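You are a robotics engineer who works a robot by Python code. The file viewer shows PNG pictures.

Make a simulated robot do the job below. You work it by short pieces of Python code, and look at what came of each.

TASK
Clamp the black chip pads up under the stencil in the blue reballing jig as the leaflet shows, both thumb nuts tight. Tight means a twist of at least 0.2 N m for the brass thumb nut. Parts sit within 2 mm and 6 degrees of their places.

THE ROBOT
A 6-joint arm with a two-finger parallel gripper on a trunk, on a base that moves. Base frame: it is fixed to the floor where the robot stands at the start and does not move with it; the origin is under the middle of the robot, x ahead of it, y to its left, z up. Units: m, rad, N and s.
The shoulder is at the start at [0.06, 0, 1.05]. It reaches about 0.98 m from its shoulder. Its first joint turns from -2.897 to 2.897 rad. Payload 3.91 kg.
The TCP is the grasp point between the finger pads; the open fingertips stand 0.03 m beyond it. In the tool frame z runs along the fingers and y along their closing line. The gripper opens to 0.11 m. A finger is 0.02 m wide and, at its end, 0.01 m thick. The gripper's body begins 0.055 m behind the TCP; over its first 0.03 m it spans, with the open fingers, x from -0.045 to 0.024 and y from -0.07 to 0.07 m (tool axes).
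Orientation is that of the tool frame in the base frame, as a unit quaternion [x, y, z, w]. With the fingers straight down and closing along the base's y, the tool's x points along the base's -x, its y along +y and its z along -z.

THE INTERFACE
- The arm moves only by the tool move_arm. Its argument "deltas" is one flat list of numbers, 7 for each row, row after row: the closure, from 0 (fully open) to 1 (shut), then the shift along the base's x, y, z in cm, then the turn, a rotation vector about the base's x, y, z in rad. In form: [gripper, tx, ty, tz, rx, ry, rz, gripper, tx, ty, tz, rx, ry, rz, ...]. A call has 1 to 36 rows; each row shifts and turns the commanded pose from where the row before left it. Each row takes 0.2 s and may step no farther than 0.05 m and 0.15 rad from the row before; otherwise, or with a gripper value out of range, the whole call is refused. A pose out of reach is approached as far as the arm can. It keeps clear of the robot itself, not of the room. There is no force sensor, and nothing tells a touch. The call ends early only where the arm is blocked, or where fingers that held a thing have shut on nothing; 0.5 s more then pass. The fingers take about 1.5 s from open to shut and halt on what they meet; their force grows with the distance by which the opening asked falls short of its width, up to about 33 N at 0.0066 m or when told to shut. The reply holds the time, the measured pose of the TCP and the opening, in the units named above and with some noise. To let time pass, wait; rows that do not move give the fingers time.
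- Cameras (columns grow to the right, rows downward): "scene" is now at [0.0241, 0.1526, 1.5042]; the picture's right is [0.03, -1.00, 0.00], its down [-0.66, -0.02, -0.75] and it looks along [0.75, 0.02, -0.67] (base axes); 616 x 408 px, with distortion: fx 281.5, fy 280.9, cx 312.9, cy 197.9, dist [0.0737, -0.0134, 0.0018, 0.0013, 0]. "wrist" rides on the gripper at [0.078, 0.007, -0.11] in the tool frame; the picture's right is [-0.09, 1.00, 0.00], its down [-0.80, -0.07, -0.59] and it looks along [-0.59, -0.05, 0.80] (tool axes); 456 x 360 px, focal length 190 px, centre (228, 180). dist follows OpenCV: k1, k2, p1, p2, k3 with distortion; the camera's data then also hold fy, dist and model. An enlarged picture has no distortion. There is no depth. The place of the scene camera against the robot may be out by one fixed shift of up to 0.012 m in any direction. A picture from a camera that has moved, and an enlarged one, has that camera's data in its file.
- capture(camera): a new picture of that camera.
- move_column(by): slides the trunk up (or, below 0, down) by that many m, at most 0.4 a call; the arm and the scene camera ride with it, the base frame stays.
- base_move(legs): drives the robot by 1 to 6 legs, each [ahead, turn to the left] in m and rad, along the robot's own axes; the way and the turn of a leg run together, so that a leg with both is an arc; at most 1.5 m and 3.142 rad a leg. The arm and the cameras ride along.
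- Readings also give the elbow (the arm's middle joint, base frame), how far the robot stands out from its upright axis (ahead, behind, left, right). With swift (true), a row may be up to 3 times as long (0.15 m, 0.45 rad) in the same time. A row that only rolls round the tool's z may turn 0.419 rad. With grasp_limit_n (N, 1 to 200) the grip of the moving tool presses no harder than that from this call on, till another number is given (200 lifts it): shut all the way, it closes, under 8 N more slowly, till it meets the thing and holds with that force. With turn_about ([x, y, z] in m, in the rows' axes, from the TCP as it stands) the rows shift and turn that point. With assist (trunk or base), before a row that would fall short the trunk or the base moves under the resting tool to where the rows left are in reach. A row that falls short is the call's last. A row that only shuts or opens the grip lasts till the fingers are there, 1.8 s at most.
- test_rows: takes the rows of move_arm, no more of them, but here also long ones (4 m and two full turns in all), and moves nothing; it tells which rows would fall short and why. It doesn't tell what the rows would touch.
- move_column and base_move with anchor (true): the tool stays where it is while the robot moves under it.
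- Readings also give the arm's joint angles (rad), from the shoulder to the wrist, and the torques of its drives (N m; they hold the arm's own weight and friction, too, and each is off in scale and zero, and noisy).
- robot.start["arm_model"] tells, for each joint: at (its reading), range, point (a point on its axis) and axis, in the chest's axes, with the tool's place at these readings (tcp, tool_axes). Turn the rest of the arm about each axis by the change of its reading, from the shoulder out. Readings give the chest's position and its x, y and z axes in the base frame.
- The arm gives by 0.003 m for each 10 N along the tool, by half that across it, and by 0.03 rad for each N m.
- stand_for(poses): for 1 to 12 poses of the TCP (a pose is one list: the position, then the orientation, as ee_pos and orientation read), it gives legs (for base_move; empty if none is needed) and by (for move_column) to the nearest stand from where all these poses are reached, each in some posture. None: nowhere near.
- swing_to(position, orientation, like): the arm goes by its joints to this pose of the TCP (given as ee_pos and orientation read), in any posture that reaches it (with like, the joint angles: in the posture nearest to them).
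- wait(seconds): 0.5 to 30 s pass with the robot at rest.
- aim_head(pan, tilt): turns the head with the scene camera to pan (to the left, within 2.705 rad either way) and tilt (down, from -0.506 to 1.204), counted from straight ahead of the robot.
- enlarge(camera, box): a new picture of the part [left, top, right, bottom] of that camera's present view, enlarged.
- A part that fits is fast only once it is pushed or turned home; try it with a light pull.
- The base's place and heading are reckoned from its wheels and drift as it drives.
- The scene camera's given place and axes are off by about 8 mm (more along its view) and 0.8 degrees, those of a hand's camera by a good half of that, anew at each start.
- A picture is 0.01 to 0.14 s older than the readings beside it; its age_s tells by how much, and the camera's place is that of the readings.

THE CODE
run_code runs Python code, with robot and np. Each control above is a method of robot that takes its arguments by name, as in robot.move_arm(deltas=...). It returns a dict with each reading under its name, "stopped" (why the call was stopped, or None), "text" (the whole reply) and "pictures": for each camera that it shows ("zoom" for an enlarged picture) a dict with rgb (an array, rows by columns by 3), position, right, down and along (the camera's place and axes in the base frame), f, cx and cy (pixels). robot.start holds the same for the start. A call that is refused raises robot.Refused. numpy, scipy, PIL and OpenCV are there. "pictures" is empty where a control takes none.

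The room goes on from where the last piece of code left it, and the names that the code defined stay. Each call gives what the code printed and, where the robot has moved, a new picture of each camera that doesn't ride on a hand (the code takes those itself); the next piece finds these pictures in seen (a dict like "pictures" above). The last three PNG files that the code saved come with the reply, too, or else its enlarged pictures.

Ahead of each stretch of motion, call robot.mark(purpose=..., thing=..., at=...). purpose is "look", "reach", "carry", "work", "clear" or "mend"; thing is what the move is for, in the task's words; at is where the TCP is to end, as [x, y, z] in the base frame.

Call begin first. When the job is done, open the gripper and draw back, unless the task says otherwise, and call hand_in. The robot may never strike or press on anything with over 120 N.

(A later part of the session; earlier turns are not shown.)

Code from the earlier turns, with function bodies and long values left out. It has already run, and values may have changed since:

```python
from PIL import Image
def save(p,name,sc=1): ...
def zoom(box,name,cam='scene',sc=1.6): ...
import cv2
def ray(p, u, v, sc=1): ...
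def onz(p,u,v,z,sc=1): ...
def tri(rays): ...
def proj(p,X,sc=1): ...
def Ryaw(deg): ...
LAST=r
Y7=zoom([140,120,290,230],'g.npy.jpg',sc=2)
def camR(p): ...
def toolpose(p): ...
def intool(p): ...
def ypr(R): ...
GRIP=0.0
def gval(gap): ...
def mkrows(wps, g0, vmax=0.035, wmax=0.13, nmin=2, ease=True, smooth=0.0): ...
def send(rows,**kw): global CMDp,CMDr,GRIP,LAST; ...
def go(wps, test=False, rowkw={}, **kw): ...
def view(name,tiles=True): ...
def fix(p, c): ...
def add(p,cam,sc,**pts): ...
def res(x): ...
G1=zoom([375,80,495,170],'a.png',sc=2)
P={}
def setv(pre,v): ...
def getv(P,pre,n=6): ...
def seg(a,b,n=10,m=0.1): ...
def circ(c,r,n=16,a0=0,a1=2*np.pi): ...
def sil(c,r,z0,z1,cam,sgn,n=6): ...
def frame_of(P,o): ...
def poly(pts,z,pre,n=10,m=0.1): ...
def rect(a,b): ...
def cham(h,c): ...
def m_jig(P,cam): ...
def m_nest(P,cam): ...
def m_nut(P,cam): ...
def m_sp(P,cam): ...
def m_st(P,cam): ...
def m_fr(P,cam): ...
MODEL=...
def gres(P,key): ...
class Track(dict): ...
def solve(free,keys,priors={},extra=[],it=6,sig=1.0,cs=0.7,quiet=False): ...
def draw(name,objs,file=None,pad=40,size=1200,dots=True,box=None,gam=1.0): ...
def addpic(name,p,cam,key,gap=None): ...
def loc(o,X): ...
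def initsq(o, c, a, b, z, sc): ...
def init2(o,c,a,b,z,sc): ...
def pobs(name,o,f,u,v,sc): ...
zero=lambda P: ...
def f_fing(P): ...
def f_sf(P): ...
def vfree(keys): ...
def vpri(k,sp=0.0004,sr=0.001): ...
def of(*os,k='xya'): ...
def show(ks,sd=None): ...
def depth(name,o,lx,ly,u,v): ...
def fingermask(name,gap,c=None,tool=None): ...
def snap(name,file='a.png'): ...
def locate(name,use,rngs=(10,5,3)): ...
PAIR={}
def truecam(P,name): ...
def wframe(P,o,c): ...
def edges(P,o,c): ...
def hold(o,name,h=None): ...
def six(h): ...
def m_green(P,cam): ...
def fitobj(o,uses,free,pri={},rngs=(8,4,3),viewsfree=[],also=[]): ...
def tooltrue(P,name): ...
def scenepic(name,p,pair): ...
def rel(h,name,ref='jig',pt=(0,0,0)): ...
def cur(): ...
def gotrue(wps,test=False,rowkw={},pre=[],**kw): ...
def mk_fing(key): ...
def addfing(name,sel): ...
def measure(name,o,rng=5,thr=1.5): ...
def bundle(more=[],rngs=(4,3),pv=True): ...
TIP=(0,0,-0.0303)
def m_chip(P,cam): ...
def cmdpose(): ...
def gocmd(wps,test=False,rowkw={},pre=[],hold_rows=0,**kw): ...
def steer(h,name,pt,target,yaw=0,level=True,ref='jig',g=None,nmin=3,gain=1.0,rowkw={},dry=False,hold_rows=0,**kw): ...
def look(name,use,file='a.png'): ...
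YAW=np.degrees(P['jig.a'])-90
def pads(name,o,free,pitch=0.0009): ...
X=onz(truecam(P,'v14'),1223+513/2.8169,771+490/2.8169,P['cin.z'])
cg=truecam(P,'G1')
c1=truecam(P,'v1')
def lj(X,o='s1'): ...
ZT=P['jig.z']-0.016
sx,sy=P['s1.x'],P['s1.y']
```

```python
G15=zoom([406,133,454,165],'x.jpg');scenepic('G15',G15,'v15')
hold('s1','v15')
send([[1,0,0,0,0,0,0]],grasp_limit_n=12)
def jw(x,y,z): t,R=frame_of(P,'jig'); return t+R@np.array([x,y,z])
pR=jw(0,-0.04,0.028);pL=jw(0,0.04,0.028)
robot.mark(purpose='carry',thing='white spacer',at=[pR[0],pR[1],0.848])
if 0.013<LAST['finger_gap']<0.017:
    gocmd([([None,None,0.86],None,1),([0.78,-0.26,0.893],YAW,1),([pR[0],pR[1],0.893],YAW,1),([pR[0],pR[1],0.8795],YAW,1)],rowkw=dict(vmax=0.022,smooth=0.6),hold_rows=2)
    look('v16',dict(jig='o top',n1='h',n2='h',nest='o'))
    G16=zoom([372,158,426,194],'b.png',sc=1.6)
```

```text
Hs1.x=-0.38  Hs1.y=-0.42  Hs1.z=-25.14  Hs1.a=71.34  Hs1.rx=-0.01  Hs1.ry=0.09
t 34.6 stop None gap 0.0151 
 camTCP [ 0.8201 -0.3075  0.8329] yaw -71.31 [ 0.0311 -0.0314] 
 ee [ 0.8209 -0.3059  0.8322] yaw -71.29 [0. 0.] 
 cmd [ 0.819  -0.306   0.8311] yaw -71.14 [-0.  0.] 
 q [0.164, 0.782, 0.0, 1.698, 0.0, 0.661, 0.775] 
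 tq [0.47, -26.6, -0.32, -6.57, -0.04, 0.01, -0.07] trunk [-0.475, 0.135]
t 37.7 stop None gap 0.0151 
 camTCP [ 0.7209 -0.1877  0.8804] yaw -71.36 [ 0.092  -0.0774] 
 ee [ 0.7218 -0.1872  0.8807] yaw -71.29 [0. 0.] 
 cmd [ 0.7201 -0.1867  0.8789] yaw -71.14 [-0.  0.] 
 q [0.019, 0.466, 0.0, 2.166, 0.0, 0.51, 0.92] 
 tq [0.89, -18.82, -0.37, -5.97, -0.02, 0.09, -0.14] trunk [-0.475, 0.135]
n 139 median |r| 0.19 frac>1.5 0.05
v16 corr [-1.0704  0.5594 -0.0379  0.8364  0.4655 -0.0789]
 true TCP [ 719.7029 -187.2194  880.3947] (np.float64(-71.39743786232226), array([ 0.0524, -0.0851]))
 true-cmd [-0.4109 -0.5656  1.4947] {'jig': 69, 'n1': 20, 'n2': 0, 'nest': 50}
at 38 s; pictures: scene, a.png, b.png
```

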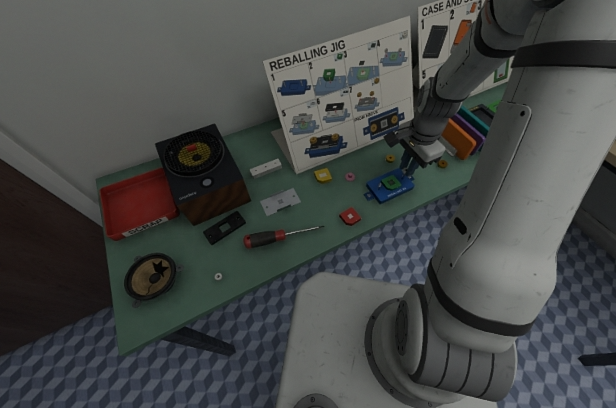

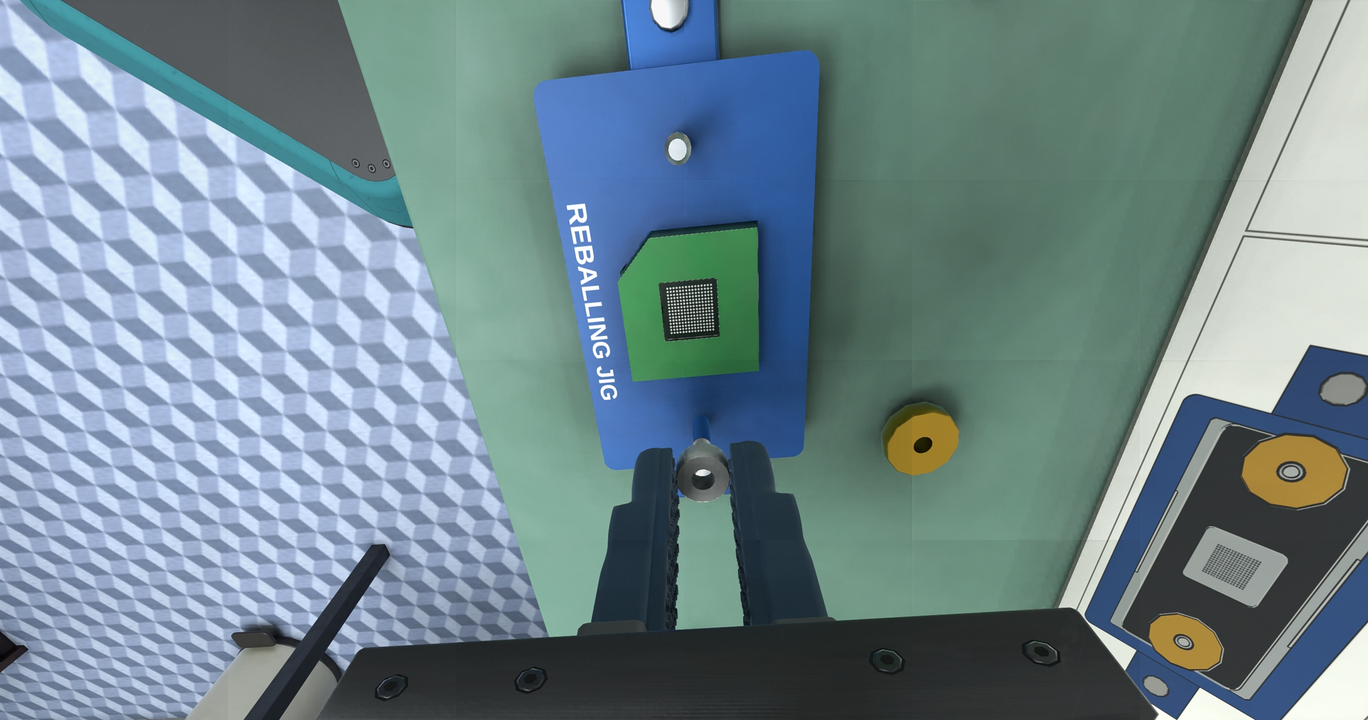

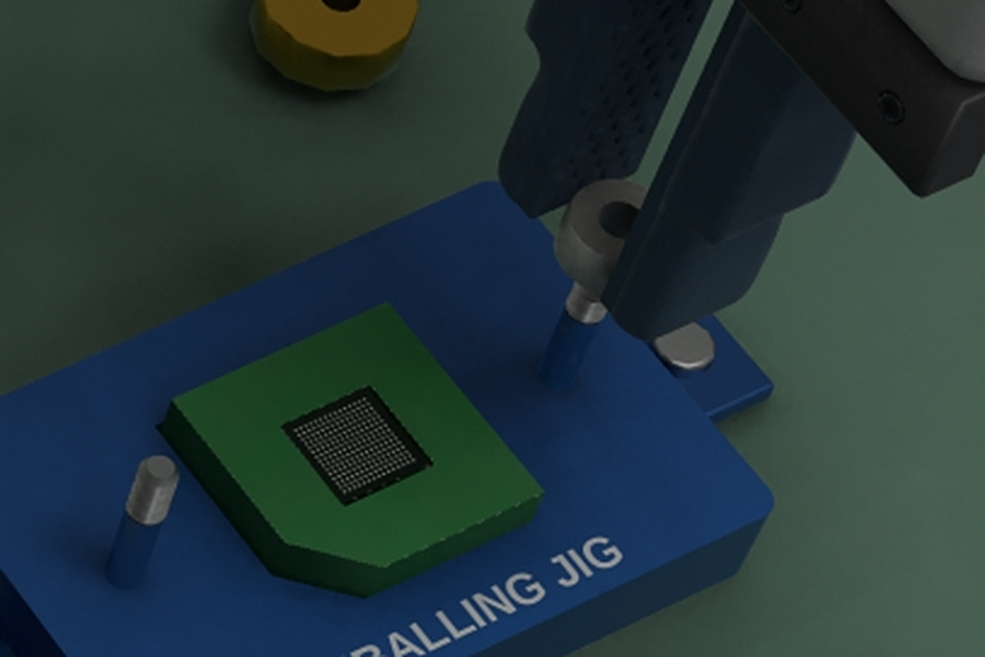

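```python
locate('v16',dict(jig='o topL',n1='h',nest='o'),rngs=(3,2))
scenepic('G16',G16,'v16'); locate('G16',dict(jig='o topL',nest='o'))
P['Hs1.y']=0;P['Hs1.z']=-0.0256
fitobj('Hs1',dict(v16='',G16=''),['Hs1.x','Hs1.y','Hs1.z','spR'],rngs=(6,3,2))
SB=(0,0,-0.008)
rel('Hs1','v16','jig',SB)
draw('v16',['Hs1'],'a.png',pad=90,size=800);draw('G16',['Hs1'],'b.png',pad=60,size=800,gam=0.7);
```

```text
n 130 median |r| 0.17 frac>1.5 0.02
v16 corr [-1.0614  0.5648 -0.0385  0.7873  0.5235 -0.0381]
 true TCP [ 719.712  -187.214   880.3941] (np.float64(-71.39509508334389), array([ 0.0491, -0.0879]))
n 90 median |r| 0.09 frac>1.5 0.00
G16 corr [-0.0364  0.0589 -0.0031 -0.1351 -0.013  -0.213 ]
n 53 median |r| 0.30 frac>1.5 0.06
Hs1.x=-0.83(0.15)  Hs1.y=0.06(0.05)  Hs1.z=-25.51(0.24)  spR=7.56(0.04)
Hs1 (0, 0, -0.008) in jig [  0.023  -39.051   31.6818] yaw -18.79 tilt [-0.0061  0.0068]
a.png origin 1264 823 scale 2.8169
b.png origin 296 52 scale 4.3243
at 38 s; pictures: a.png, b.png
```

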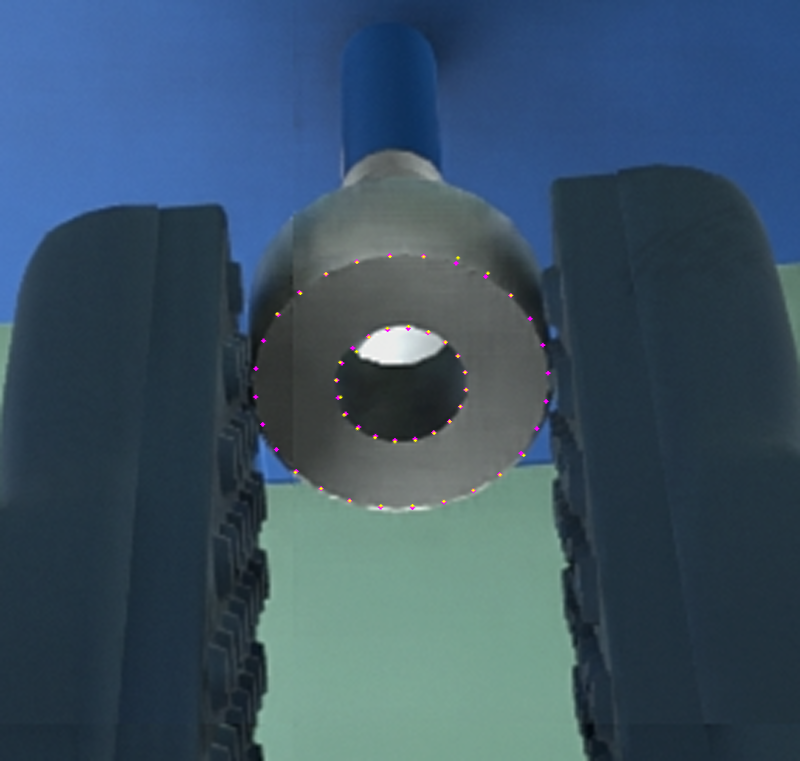

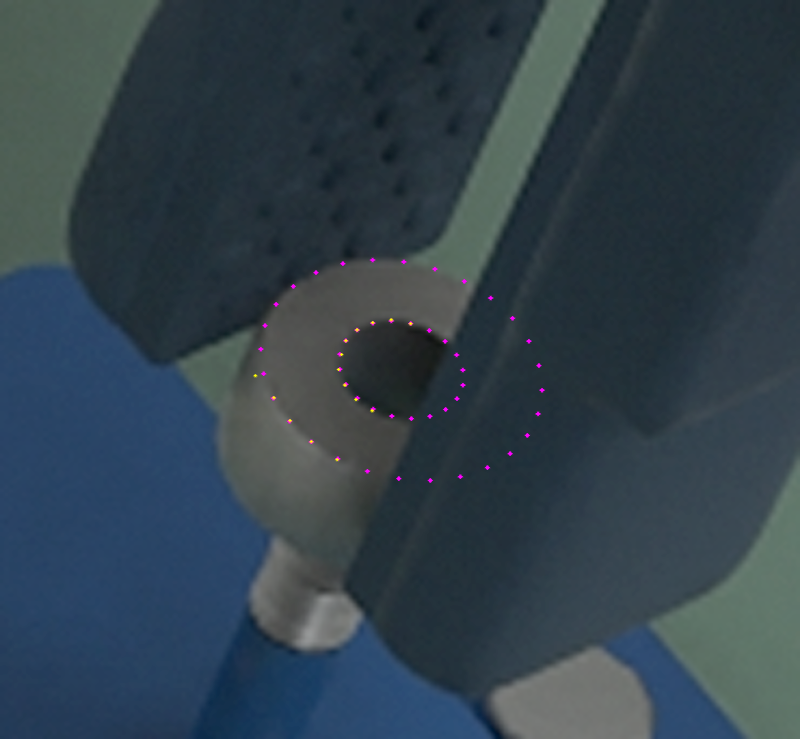

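```python
def steerpath(h,name,pt,targets,yaw=None,level=False,ref='jig',rowkw={},hold_rows=0,gain=1.0,**kw):
    rows=[];pd=np.zeros(3);pr=np.zeros(3)
    for tg,n in targets:
        d,rv=steer(h,name,pt,tg,yaw=yaw,level=level,ref=ref,dry=True,gain=gain)
        rows+=[[GRIP]+list((d-pd)/n*100)+list((rv-pr)/n)]*n; pd,pr=d,rv
    rows+=[[GRIP]+[0]*6]*hold_rows
    return send(rows,**kw)
steerpath('Hs1','v16',SB,[((0,-0.04,0.030),2),((0,-0.04,0.023),4)])
look('v17',dict(jig='o topL',n1='h',nest='o'),None)
fitobj('Hs1',dict(v17=''),['Hs1.x','Hs1.y'],rngs=(6,3,2));rel('Hs1','v17','jig',SB)
draw('v17',['Hs1'],'a.png',pad=90,size=700);
```

```text
steer [ 0.283  -0.9061 -1.6818] [ 0.  0. -0.]
steer [ 0.283  -0.9061 -8.6818] [ 0.  0. -0.]
t 39.3 stop None gap 0.0151 
 camTCP [ 0.7211 -0.1885  0.8715] yaw -71.26 [ 0.0097 -0.0518] 
 ee [ 0.7218 -0.1891  0.8721] yaw -71.29 [0. 0.] 
 cmd [ 0.7204 -0.1876  0.8702] yaw -71.14 [-0.  0.] 
 q [0.021, 0.487, 0.0, 2.166, 0.0, 0.49, 0.918] 
 tq [0.55, -19.54, -0.43, -5.74, -0.05, -0.02, -0.08] trunk [-0.475, 0.135]
n 131 median |r| 0.18 frac>1.5 0.01
v17 corr [-0.9411  0.291   0.5025  0.364  -0.2253 -1.6896]
 true TCP [ 720.1034 -188.3072  871.9745] (np.float64(-71.39249785914666), array([ 0.0096, -0.0865]))
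 true-cmd [-0.2934 -0.7474  1.7563] {'jig': 61, 'n1': 20, 'nest': 50}
n 38 median |r| 0.43 frac>1.5 0.05
Hs1.x=-0.78(0.04)  Hs1.y=0.04(0.05)
Hs1 (0, 0, -0.008) in jig [ -0.0043 -40.2557  23.2624] yaw -18.79 tilt [ 0.0308 -0.0071]
a.png origin 1264 824 scale 2.4648
at 39 s; pictures: scene, a.png
```

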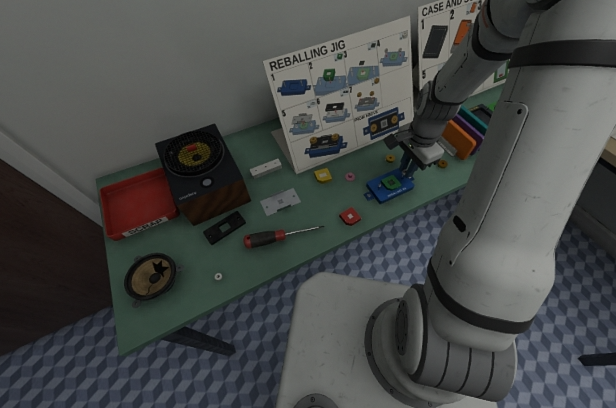

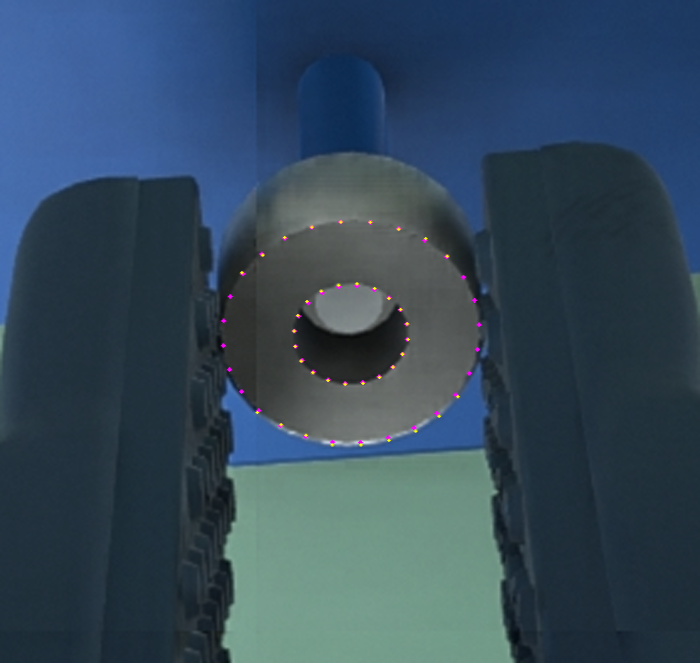

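```python
steer('Hs1','v17',SB,(0,-0.04,0.0004),yaw=None,level=False,rowkw=dict(vmax=0.008))
look('v18',dict(jig='o topL',n1='h',nest='o'),None);rel('Hs1','v18','jig',SB)
draw('v18',['Hs1'],'a.png',pad=120,size=700)
P['s2.x'],P['s2.y'],_=onz(truecam(P,'Y6'),614,422,P['spz'],2); sx,sy=P['s2.x'],P['s2.y'];print(sx,sy)
gocmd([([None,None,0.895],None,None),([sx,sy,0.895],YAW,gval(0.028)),([sx,sy,ZT+0.0325],YAW,gval(0.028))],rowkw=dict(vmax=0.04,smooth=0.6),test=True);
init2('fr',truecam(P,'Y5'),(337,553),(853,225),ZT+0.008,2);P['fr.z']=ZT+0.008
for nm,x,y,a in [('st',P['st.x'],P['st.y'],YAW),('fr',P['fr.x'],P['fr.y'],30)]:
    gocmd([([None,None,0.95],None,None),([x,y,0.95],a,0),([x,y,ZT+0.0325],a,0)],rowkw=dict(vmax=0.04,smooth=0.6),test=True);
```

```text
steer [ -0.0781   0.2435 -22.8624] [ 0. -0.  0.]
t 40.5 stop None gap 0.0151 
 camTCP [ 0.7199 -0.1885  0.8485] yaw -71.37 [ 0.0116 -0.0075] 
 ee [ 0.7215 -0.1877  0.8501] yaw -71.29 [0. 0.] 
 cmd [ 0.7203 -0.1873  0.8474] yaw -71.14 [-0.  0.] 
 q [0.023, 0.539, 0.0, 2.169, 0.0, 0.433, 0.918] 
 tq [0.58, -19.28, -0.31, -5.06, -0.06, -0.23, -0.09] trunk [-0.475, 0.135]
n 127 median |r| 0.22 frac>1.5 0.01
v18 corr [ 0.0398  0.2156  0.3605  0.0127 -0.4226  0.092 ]
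 true TCP [ 719.8399 -188.3337  848.8742] (np.float64(-71.40204190036624), array([ 0.0229, -0.0623]))
 true-cmd [-0.4788 -1.0174  1.5184] {'jig': 57, 'n1': 20, 'nest': 50}
Hs1 (0, 0, -0.008) in jig [ -0.2503 -40.1852   0.1623] yaw -18.80 tilt [ 0.0104 -0.0257]
a.png origin 1234 794 scale 2.0349
0.520629212976925 0.31639704512843636
19 every row is in reach
fr [0.6471 0.3051 0.8072] 30.01116587552238 0.08021813431053426
17 every row is in reach
22 every row is in reach
at 41 s; pictures: scene, a.png
```

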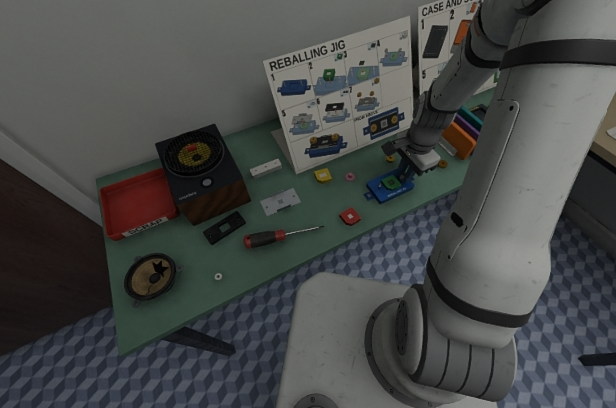

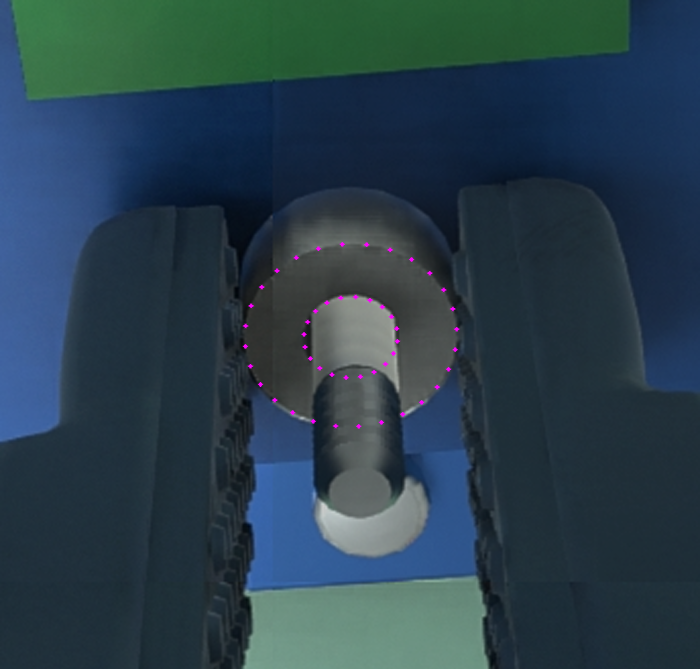

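```python
robot.mark(purpose='clear',thing='white spacer',at=[pR[0],pR[1],0.849])
send([[gval(0.026),0,0,0,0,0,0]])
robot.mark(purpose='reach',thing='second white spacer',at=[sx,sy,ZT+0.0325])
gocmd([([None,None,0.900],None,None),([sx,sy,0.895],YAW,gval(0.030)),([sx,sy,ZT+0.0328],YAW,gval(0.030))],rowkw=dict(vmax=0.036,smooth=0.55))
look('v19',dict(s2='h',st=''))
rel('Hand','v19','s2',TIP)
```

```text
t 41.1 stop None gap 0.0263 
 camTCP [ 0.7201 -0.1885  0.8483] yaw -71.37 [ 0.0062 -0.0002] 
 ee [ 0.7217 -0.1877  0.8499] yaw -71.29 [0. 0.] 
 cmd [ 0.7203 -0.1873  0.8474] yaw -71.14 [-0.  0.] 
 q [0.021, 0.539, 0.0, 2.169, 0.0, 0.433, 0.918] 
 tq [0.58, -20.07, -0.33, -4.96, -0.05, -0.03, -0.1] trunk [-0.475, 0.135]
t 45.8 stop None gap 0.0293 
 camTCP [0.5195 0.315  0.8325] yaw -71.41 [0.2185 0.1158] 
 ee [0.5214 0.317  0.8334] yaw -71.29 [0.1598 0.0263] 
 cmd [0.5209 0.3171 0.8314] yaw -71.14 [-0.  0.] 
 q [-1.368, 0.567, 0.0, 2.194, -0.005, 0.379, 2.313] 
 tq [0.8, -20.75, -0.36, -4.31, 0.04, -0.12, -0.14] trunk [-0.475, 0.135]
n 20 median |r| 0.18 frac>1.5 0.00
v19 corr [ 1.8546  0.7913 -0.8524  0.1123 -0.1086 -0.0047]
 true TCP [521.3099 315.7686 831.6647] (np.float64(-71.4392114953071), array([0.2119, 0.0665]))
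 true-cmd [ 0.3807 -1.3284  0.2647] {'s2': 20, 'st': 0}
Hand (0, 0, -0.0303) in s2 [ 0.7928 -0.5932 -5.5974] yaw -71.44 tilt [-0.2119 -0.0665]
at 46 s; pictures: scene, a.png
```

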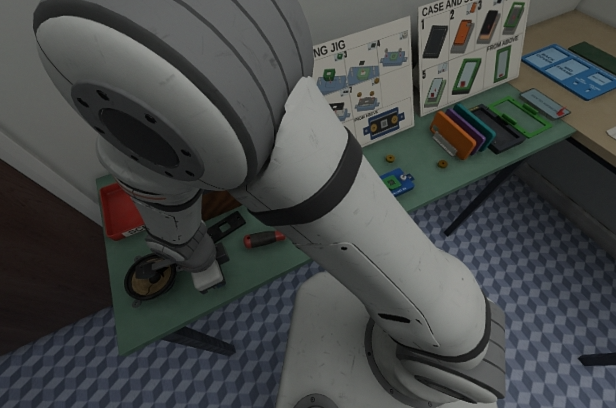

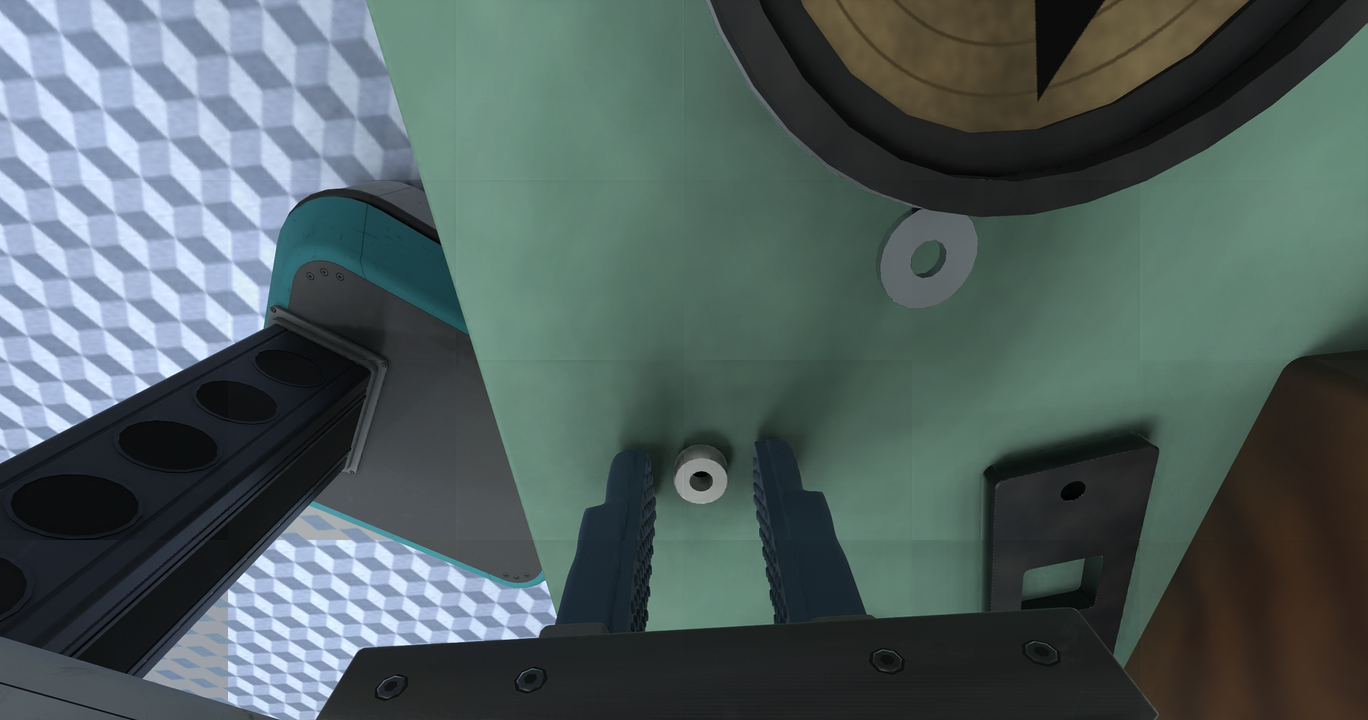

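```python
hold('s2','v19')
send([[1,0,0,0,0,0,0]],grasp_limit_n=12)
robot.mark(purpose='carry',thing='second white spacer',at=[pL[0],pL[1],0.8485])
if 0.013<LAST['finger_gap']<0.017:
    tg=jw(0,0.0396,0)
    gocmd([([None,None,0.897],None,1),([tg[0],tg[1],0.897],YAW,1),([tg[0],tg[1],0.8785],YAW,1)],rowkw=dict(vmax=0.034,smooth=0.45),hold_rows=2)
    look('v20',dict(jig='o',n1='h',nest='o',red='o',yellow='o'))
    G20=zoom([352,163,406,199],'b.png',sc=1.6)
    scenepic('G20',G20,'v20'); locate('G20',dict(jig='o1 o2'))
    P['Hs2.y']=0
    fitobj('Hs2',dict(v20='',G20=''),['Hs2.x','Hs2.y','Hs2.z'],pri={'Hs2.z':(-0.025,0.0007)},rngs=(6,3,2))
    rel('Hs2','v20','jig',SB)
    draw('G20',['Hs2'],'b.png',pad=100,size=800,gam=0.7);
```

```text
Hs2.x=-0.81  Hs2.y=-0.54  Hs2.z=-24.70  Hs2.a=71.44  Hs2.rx=-0.22  Hs2.ry=0.00
t 47.6 stop None gap 0.0151 
 camTCP [0.5201 0.3153 0.8326] yaw -71.40 [0.2346 0.1037] 
 ee [0.5219 0.3173 0.8335] yaw -71.29 [0.1598 0.0263] 
 cmd [0.5209 0.3171 0.8314] yaw -71.14 [-0.  0.] 
 q [-1.367, 0.565, 0.0, 2.192, -0.007, 0.38, 2.313] 
 tq [0.73, -20.0, -0.3, -4.63, 0.05, -0.03, -0.14] trunk [-0.475, 0.135]
t 51.9 stop None gap 0.0151 
 camTCP [ 0.6942 -0.1127  0.8782] yaw -71.31 [0.0867 0.0628] 
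 ee [ 0.6949 -0.1132  0.8803] yaw -71.29 [0.1598 0.0263] 
 cmd [ 0.6945 -0.1113  0.8779] yaw -71.14 [-0.  0.] 
 q [-0.141, 0.405, 0.0, 2.297, 0.005, 0.436, 1.075] 
 tq [0.27, -17.12, -0.28, -4.91, -0.13, -0.13, -0.05] trunk [-0.475, 0.135]
n 68 median |r| 0.11 frac>1.5 0.01
v20 corr [ 0.7574 -0.2672  1.1489  1.1274 -1.2404 -0.4276]
 true TCP [ 694.8852 -113.0613  879.3935] (np.float64(-71.36893362380802), array([0.145 , 0.0717]))
 true-cmd [ 0.3372 -1.7902  1.4935] {'jig': 25, 'n1': 0, 'nest': 9, 'red': 22, 'yellow': 12}
n 20 median |r| 0.03 frac>1.5 0.00
G20 corr [-0.0075 -0.0051  0.0019  0.0248 -0.0346  0.0061]
n 52 median |r| 0.35 frac>1.5 0.04
Hs2.x=-0.99(0.14)  Hs2.y=0.03(0.04)  Hs2.z=-25.56(0.23)
Hs2 (0, 0, -0.008) in jig [ 0.3462 39.3691 30.6372] yaw -18.66 tilt [ 0.0617 -0.0262]
b.png origin 202 80 scale 3.0189
at 52 s; pictures: scene, a.png, b.png
```

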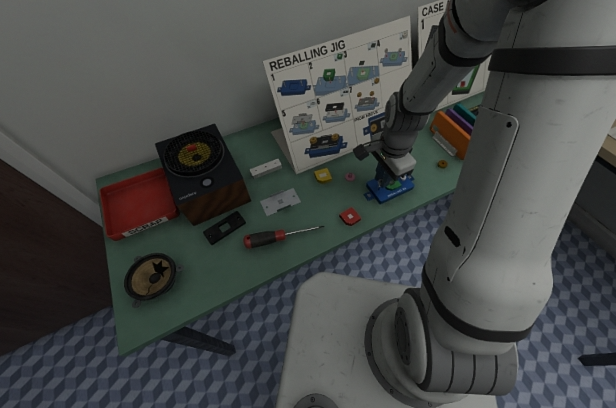

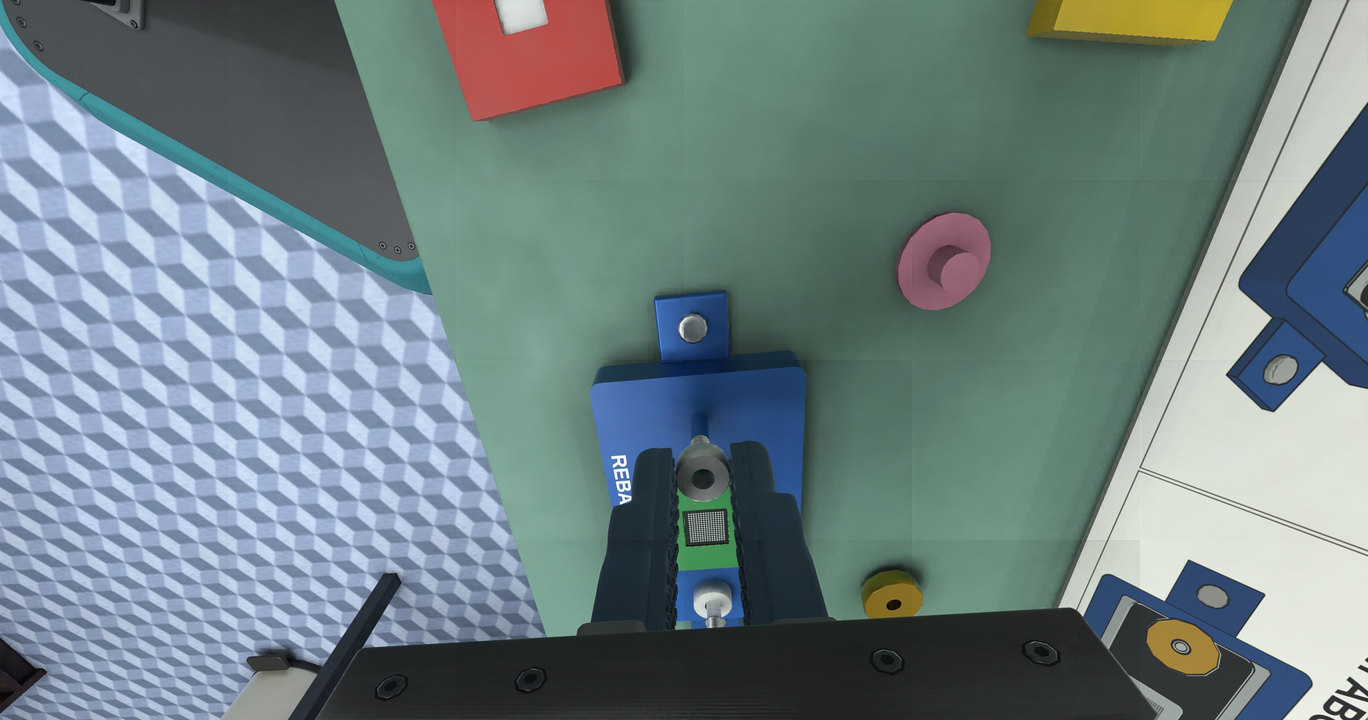

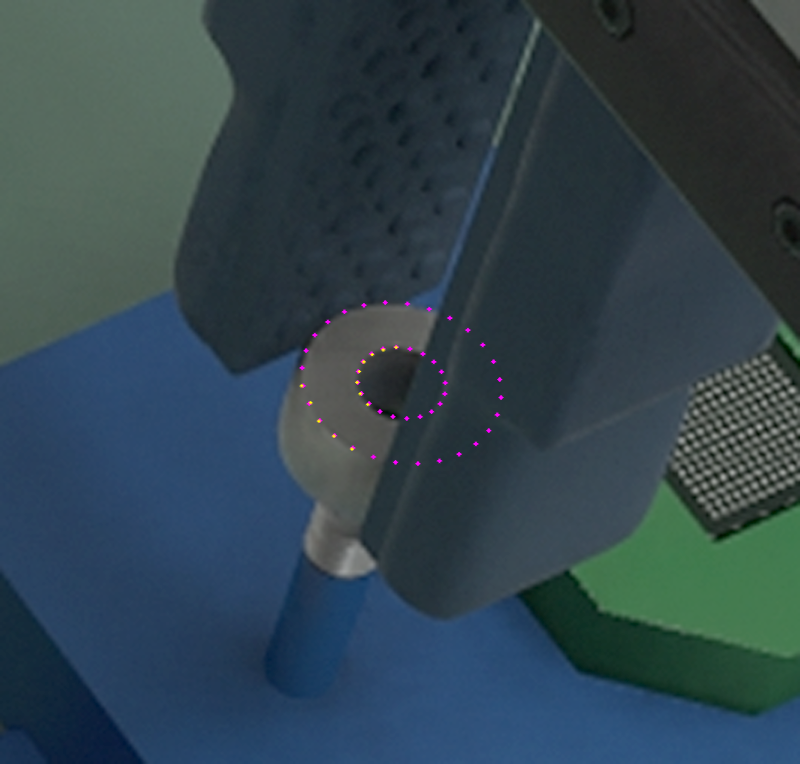

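```python
steerpath('Hs2','v20',SB,[((0,0.0399,0.0295),2),((0,0.0399,0.023),3)])
look('v21',dict(jig='o',nest='o',red='o',yellow='o'),None)
fitobj('Hs2',dict(v21=''),['Hs2.x','Hs2.y'],rngs=(6,3,2));l,_=rel('Hs2','v21','jig',SB)
draw('v21',['Hs2'],'a.png',pad=90,size=600);
# the speaker box next to the stencil and the frame
save(Y7,'b.png',2)
```

```text
steer [-0.4983  0.3916 -1.1372] [-0. -0.  0.]
steer [-0.4983  0.3916 -7.6372] [-0. -0.  0.]
t 53.2 stop None gap 0.0151 
 camTCP [ 0.6957 -0.113   0.8716] yaw -71.36 [ 0.1732 -0.0031] 
 ee [ 0.6964 -0.1119  0.8719] yaw -71.29 [0.1598 0.0263] 
 cmd [ 0.694  -0.1109  0.8703] yaw -71.14 [-0.  0.] 
 q [-0.143, 0.422, 0.0, 2.3, 0.005, 0.417, 1.079] 
 tq [0.52, -17.34, -0.33, -4.5, 0.01, -0.1, -0.1] trunk [-0.475, 0.135]
n 71 median |r| 0.12 frac>1.5 0.03
v21 corr [-0.7963  0.6522  0.3758  1.3622 -0.0367 -0.0184]
 true TCP [ 694.8307 -112.3846  871.936 ] (np.float64(-71.39580533768051), array([0.1625, 0.0193]))
 true-cmd [ 0.7809 -1.5051  1.6732] {'jig': 25, 'nest': 12, 'red': 22, 'yellow': 12}
n 39 median |r| 0.38 frac>1.5 0.03
Hs2.x=-0.97(0.04)  Hs2.y=0.05(0.05)
Hs2 (0, 0, -0.008) in jig [ 0.5316 39.9677 23.1788] yaw -18.69 tilt [0.062 0.029]
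a.png origin 1264 822 scale 2.1127
at 53 s; pictures: scene, a.png, b.png
```

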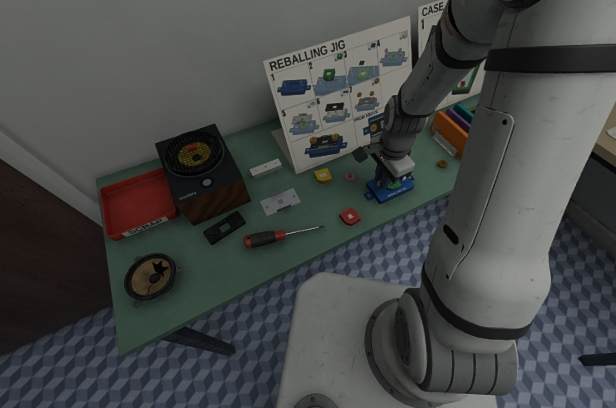

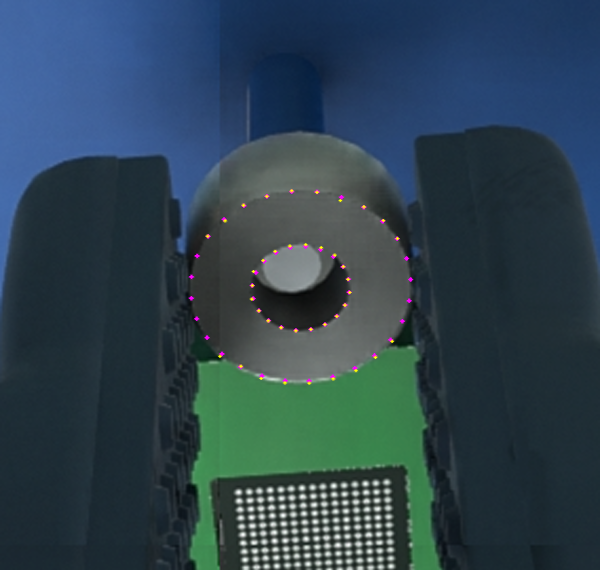

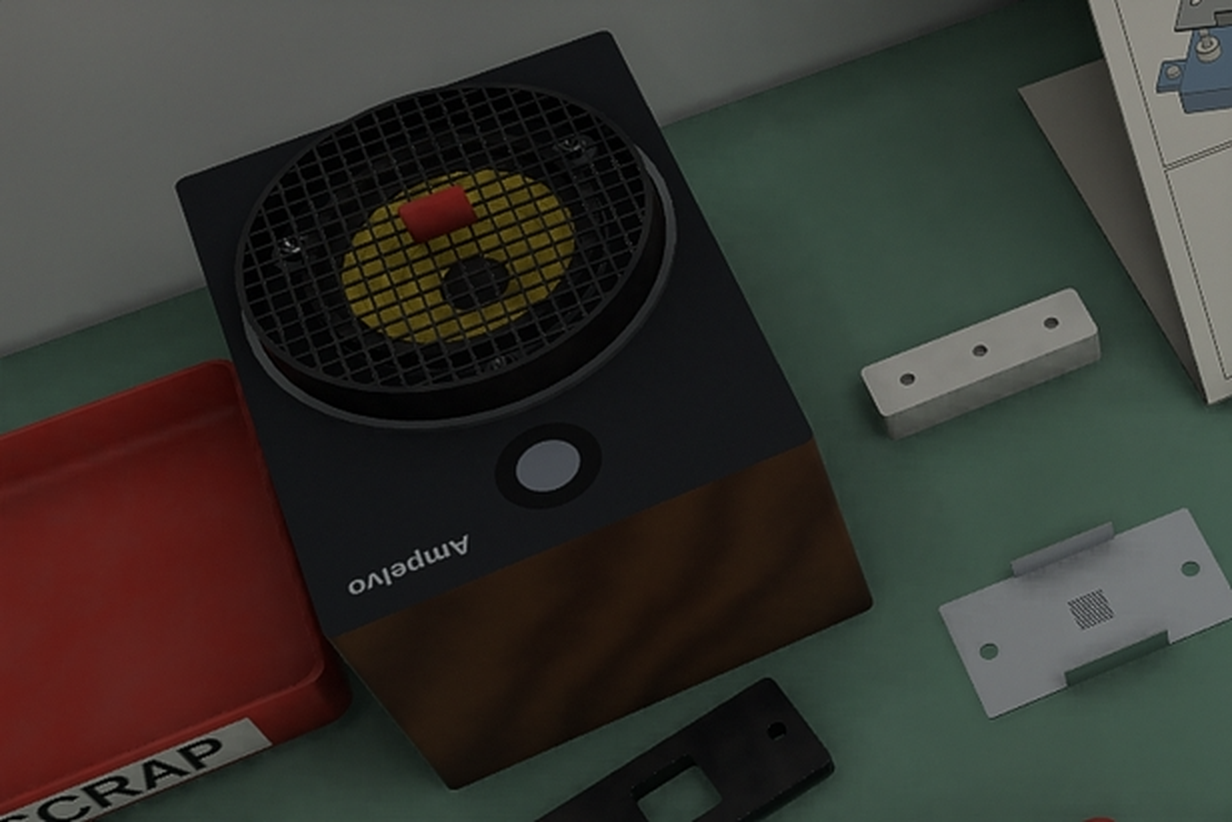

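```python
steer('Hs2','v21',SB,(0,0.04,0.0005),yaw=None,level=False,rowkw=dict(vmax=0.008))
look('v22',dict(jig='o',nest='o',red='o',yellow='o'),None);rel('Hs2','v22','jig',SB)
draw('v22',['Hs2'],'a.png',pad=150,size=600)
c7=truecam(P,'Y7')
bR=onz(c7,876,608,ZT,2);bL=onz(c7,450,791,ZT,2)
tR=tri([ray(c7,814,439,2),(bR,np.array([0,0,1.]))]);tL=tri([ray(c7,329,638,2),(bL,np.array([0,0,1.]))])
print(bR,bL,tR,tL)
for o in ('st','fr'): print(o,[loc(o,X)*1000 for X in (bR,bL,tR[0],tL[0])])
c5=truecam(P,'Y5')
print('frame edges',[loc('fr',onz(c5,u,v,P['fr.z'],2))*1000 for u,v in [(520,278),(914,187),(275,600),(660,506),(537,455),(640,449),(678,338)]])
print('screwdriver',[loc('fr',onz(c5,u,v,ZT+0.017,2))*1000 for u,v in [(951,640),(990,552),(1230,502)]])
c4=truecam(P,'Y4');print('tab',[loc('st',onz(c4,u,v,P['st.z'],2))*1000 for u,v in [(412,316),(689,201),(557,615),(839,494)]],depth('Y4','st',0.026,0.02,403/2,273/2),depth('Y4','st',-0.026,-0.02,834/2,459/2))
G22=zoom([345,80,465,200],'b.png',sc=2.2);addpic('G22',G22,'s','G22');PAIR['G22']='v22'
im=np.array(Image.open('b.png'));t,R=tooltrue(P,'v22');c=truecam(P,'G22')
def boxdraw(im,c,t,R,bx,by,bz,sc,col):
    X=np.array([[x,y,z] for x in bx for y in by for z in bz])@R.T+t;u=proj(c,X,sc).round().astype(int)
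    for i in range(8):
        for b in (1,2,4):
            if not i&b: cv2.line(im,tuple(u[i]),tuple(u[i|b]),col,1,cv2.LINE_AA)
boxdraw(im,c,t,R,(-0.045,0.024),(-0.07,0.07),(-0.055,-0.085),2.2,(255,0,0));boxdraw(im,c,t,R,(0.066,0.11),(-0.015,0.03),(-0.1,-0.145),2.2,(255,255,0))
Image.fromarray(im).save('b.png')
```

```text
steer [ -0.5138  -0.1401 -22.6788] [ 0. -0.  0.]
t 54.5 stop None gap 0.0151 
 camTCP [ 0.6929 -0.1131  0.8494] yaw -71.34 [0.1764 0.114 ] 
 ee [ 0.6946 -0.1129  0.85  ] yaw -71.29 [0.0667 0.0931] 
 cmd [ 0.6935 -0.111   0.8476] yaw -71.14 [-0.  0.] 
 q [-0.143, 0.478, 0.0, 2.306, 0.005, 0.356, 1.077] 
 tq [0.56, -18.2, -0.34, -4.7, -0.02, 0.05, -0.11] trunk [-0.475, 0.135]
n 61 median |r| 0.14 frac>1.5 0.00
v22 corr [ 1.0731  0.9151  0.4096 -0.4982 -0.4108 -0.4406]
 true TCP [ 693.8359 -112.1896  849.8156] (np.float64(-71.39768392029009), array([0.1872, 0.0297]))
 true-cmd [ 0.3    -1.17    2.2316] {'jig': 24, 'nest': 6, 'red': 20, 'yellow': 11}
Hs2 (0, 0, -0.008) in jig [-0.3322 40.4729  1.0585] yaw -18.69 tilt [0.0353 0.0271]
a.png origin 1204 762 scale 1.4851
[0.7175 0.2356 0.7992] [0.6646 0.3853 0.7992] (array([0.7175, 0.2358, 0.9052]), [np.float64(0.00015677594878970563), np.float64(0.0001567759487896936)]) (array([0.6647, 0.3851, 0.904 ]), [np.float64(0.00026011882276265607), np.float64(0.0002601188227627922)])
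st [array([36.0503, 70.4719, -1.0851]), array([ 31.0282, 229.1165,  -1.0851]), array([ 36.0589,  70.6284, 104.9269]), array([ 31.1054, 228.8681, 103.6785])]
fr [array([ 26.2331, -95.4021,  -8.    ]), array([55.2434, 60.6484, -8.    ]), array([ 26.275, -95.251,  98.012]), array([55.2657, 60.3892, 96.7636])]
frame edges [array([21.7123,  0.4586,  0.    ]), array([ -0.1072, -49.9221,   0.    ]), array([-1.0021, 49.8812,  0.    ]), array([-21.1175,   2.4986,   0.    ]), array([-3.908 , 11.8493,  0.    ]), array([-11.8935,   0.3943,   0.    ]), array([ -0.2391, -12.1111,   0.    ])]
screwdriver [array([-67.2897, -17.6545,   9.    ]), array([-59.6135, -28.3024,   9.    ]), array([-73.3973, -57.2705,   9.    ])]
tab [array([25.4697, 20.1853,  0.    ]), array([ 26.0196, -20.5876,   0.    ]), array([-25.9405,  20.1932,   0.    ]), array([-25.4788, -20.2463,   0.    ])] (np.float64(9.86), np.float64(0.12)) (np.float64(10.03), np.float64(0.05))
at 55 s; pictures: scene, a.png, b.png
```

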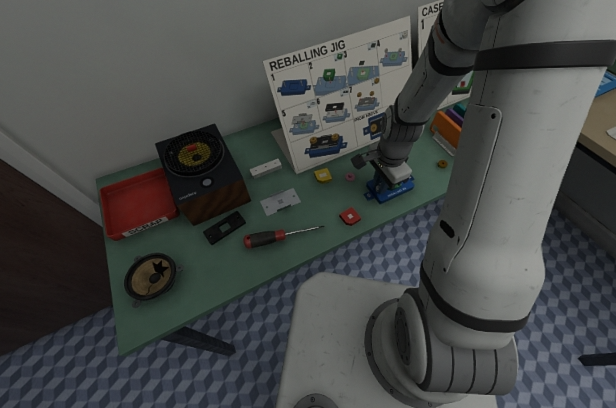

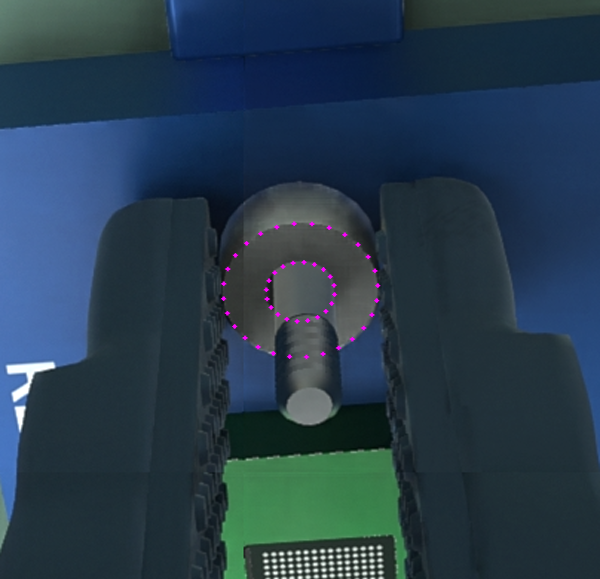

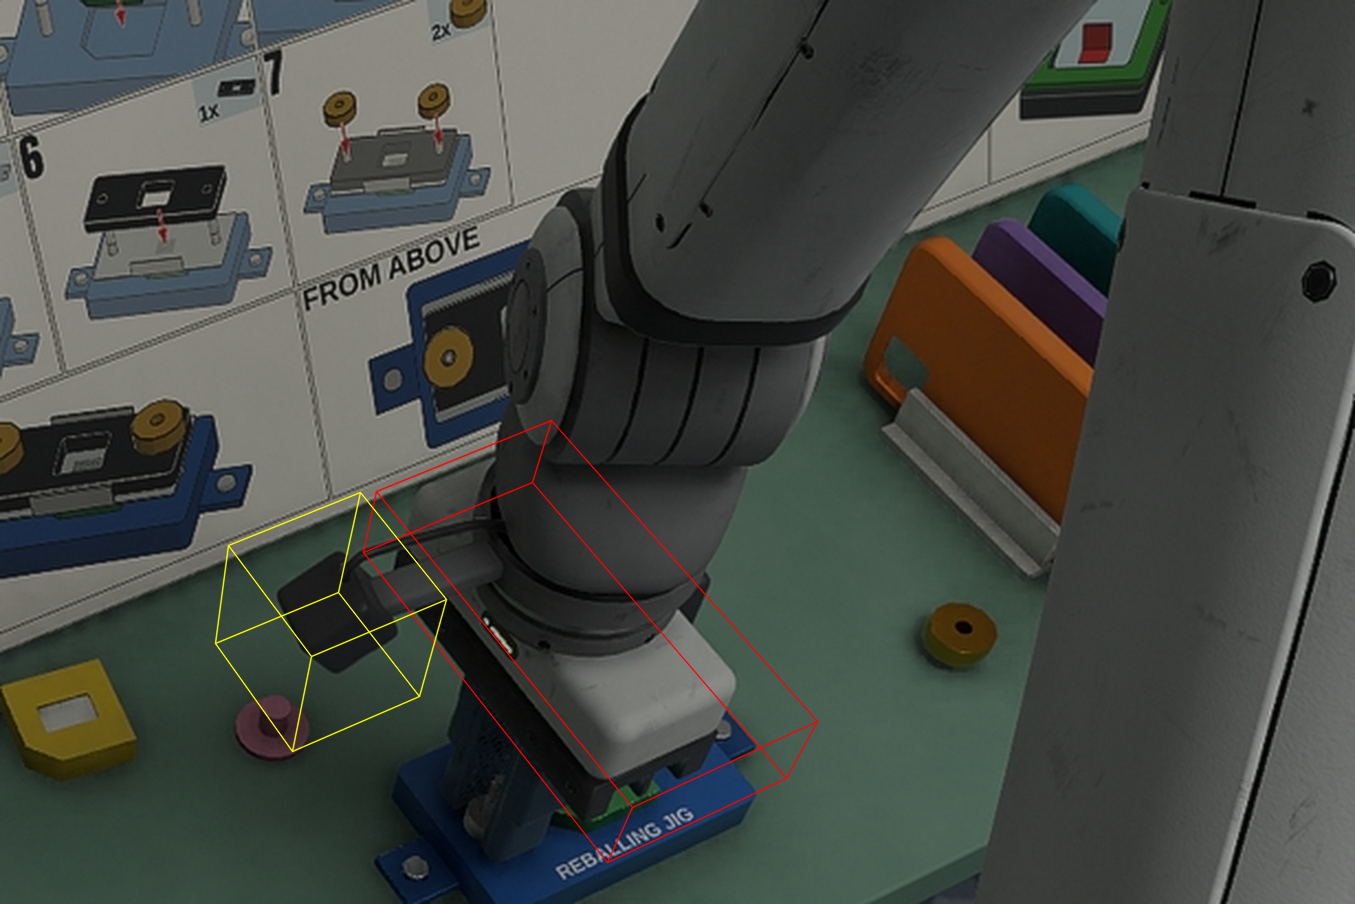

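```python
robot.mark(purpose='clear',thing='second white spacer',at=[pL[0],pL[1],0.849])
send([[gval(0.026),0,0,0,0,0,0]])
sx,sy,sa=P['st.x'],P['st.y'],np.degrees(P['st.a'])-90
OFF=np.array([0.0001,-0.0009,0.0012])
robot.mark(purpose='reach',thing='stencil',at=[sx,sy,ZT+0.0333])
gocmd([([None,None,0.895],None,gval(0.034)),([sx,sy,0.885],sa+0.15,gval(0.066)),([sx,sy,ZT+0.0335],sa+0.15,gval(0.066))],rowkw=dict(vmax=0.03,smooth=0.6))
look('v23',dict(st='',red='o',yellow='o'))
rel('Hand','v23','st',TIP)
G23=zoom([357,163,423,207],'b.png',sc=1.6)
```

```text
t 55.3 stop None gap 0.0264 
 camTCP [ 0.6932 -0.1131  0.8492] yaw -71.34 [0.1943 0.1099] 
 ee [ 0.6949 -0.1129  0.8498] yaw -71.29 [0.1598 0.0263] 
 cmd [ 0.6935 -0.111   0.8476] yaw -71.14 [-0.  0.] 
 q [-0.143, 0.48, 0.0, 2.304, 0.005, 0.356, 1.077] 
 tq [0.61, -18.19, -0.36, -4.34, -0.04, -0.03, -0.09] trunk [-0.475, 0.135]
t 58.7 stop None gap 0.0653 
 camTCP [0.7042 0.1581 0.8319] yaw -71.88 [0.1076 0.0917] 
 ee [0.7049 0.1568 0.8328] yaw -71.86 [-0.0255  0.16  ] 
 cmd [0.7045 0.1585 0.8315] yaw -72.08 [-0.  0.] 
 q [-0.798, 0.595, 0.0, 2.126, 0.002, 0.419, 1.744] 
 tq [1.02, -21.19, -0.33, -4.83, 0.04, -0.13, -0.13] trunk [-0.475, 0.135]
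n 76 median |r| 0.07 frac>1.5 0.00
v23 corr [ 0.7543 -0.6535  0.4179 -0.2082  0.1356 -0.02  ]
 true TCP [704.8609 157.4273 832.3294] (np.float64(-71.91792391001259), array([0.087 , 0.0242]))
 true-cmd [ 0.3939 -1.0324  0.8294] {'st': 76, 'red': 0, 'yellow': 0}
Hand (0, 0, -0.0303) in st [ 0.2876 -0.2172  1.7444] yaw -89.58 tilt [-0.0902  0.0034]
at 59 s; pictures: scene, a.png, b.png
```

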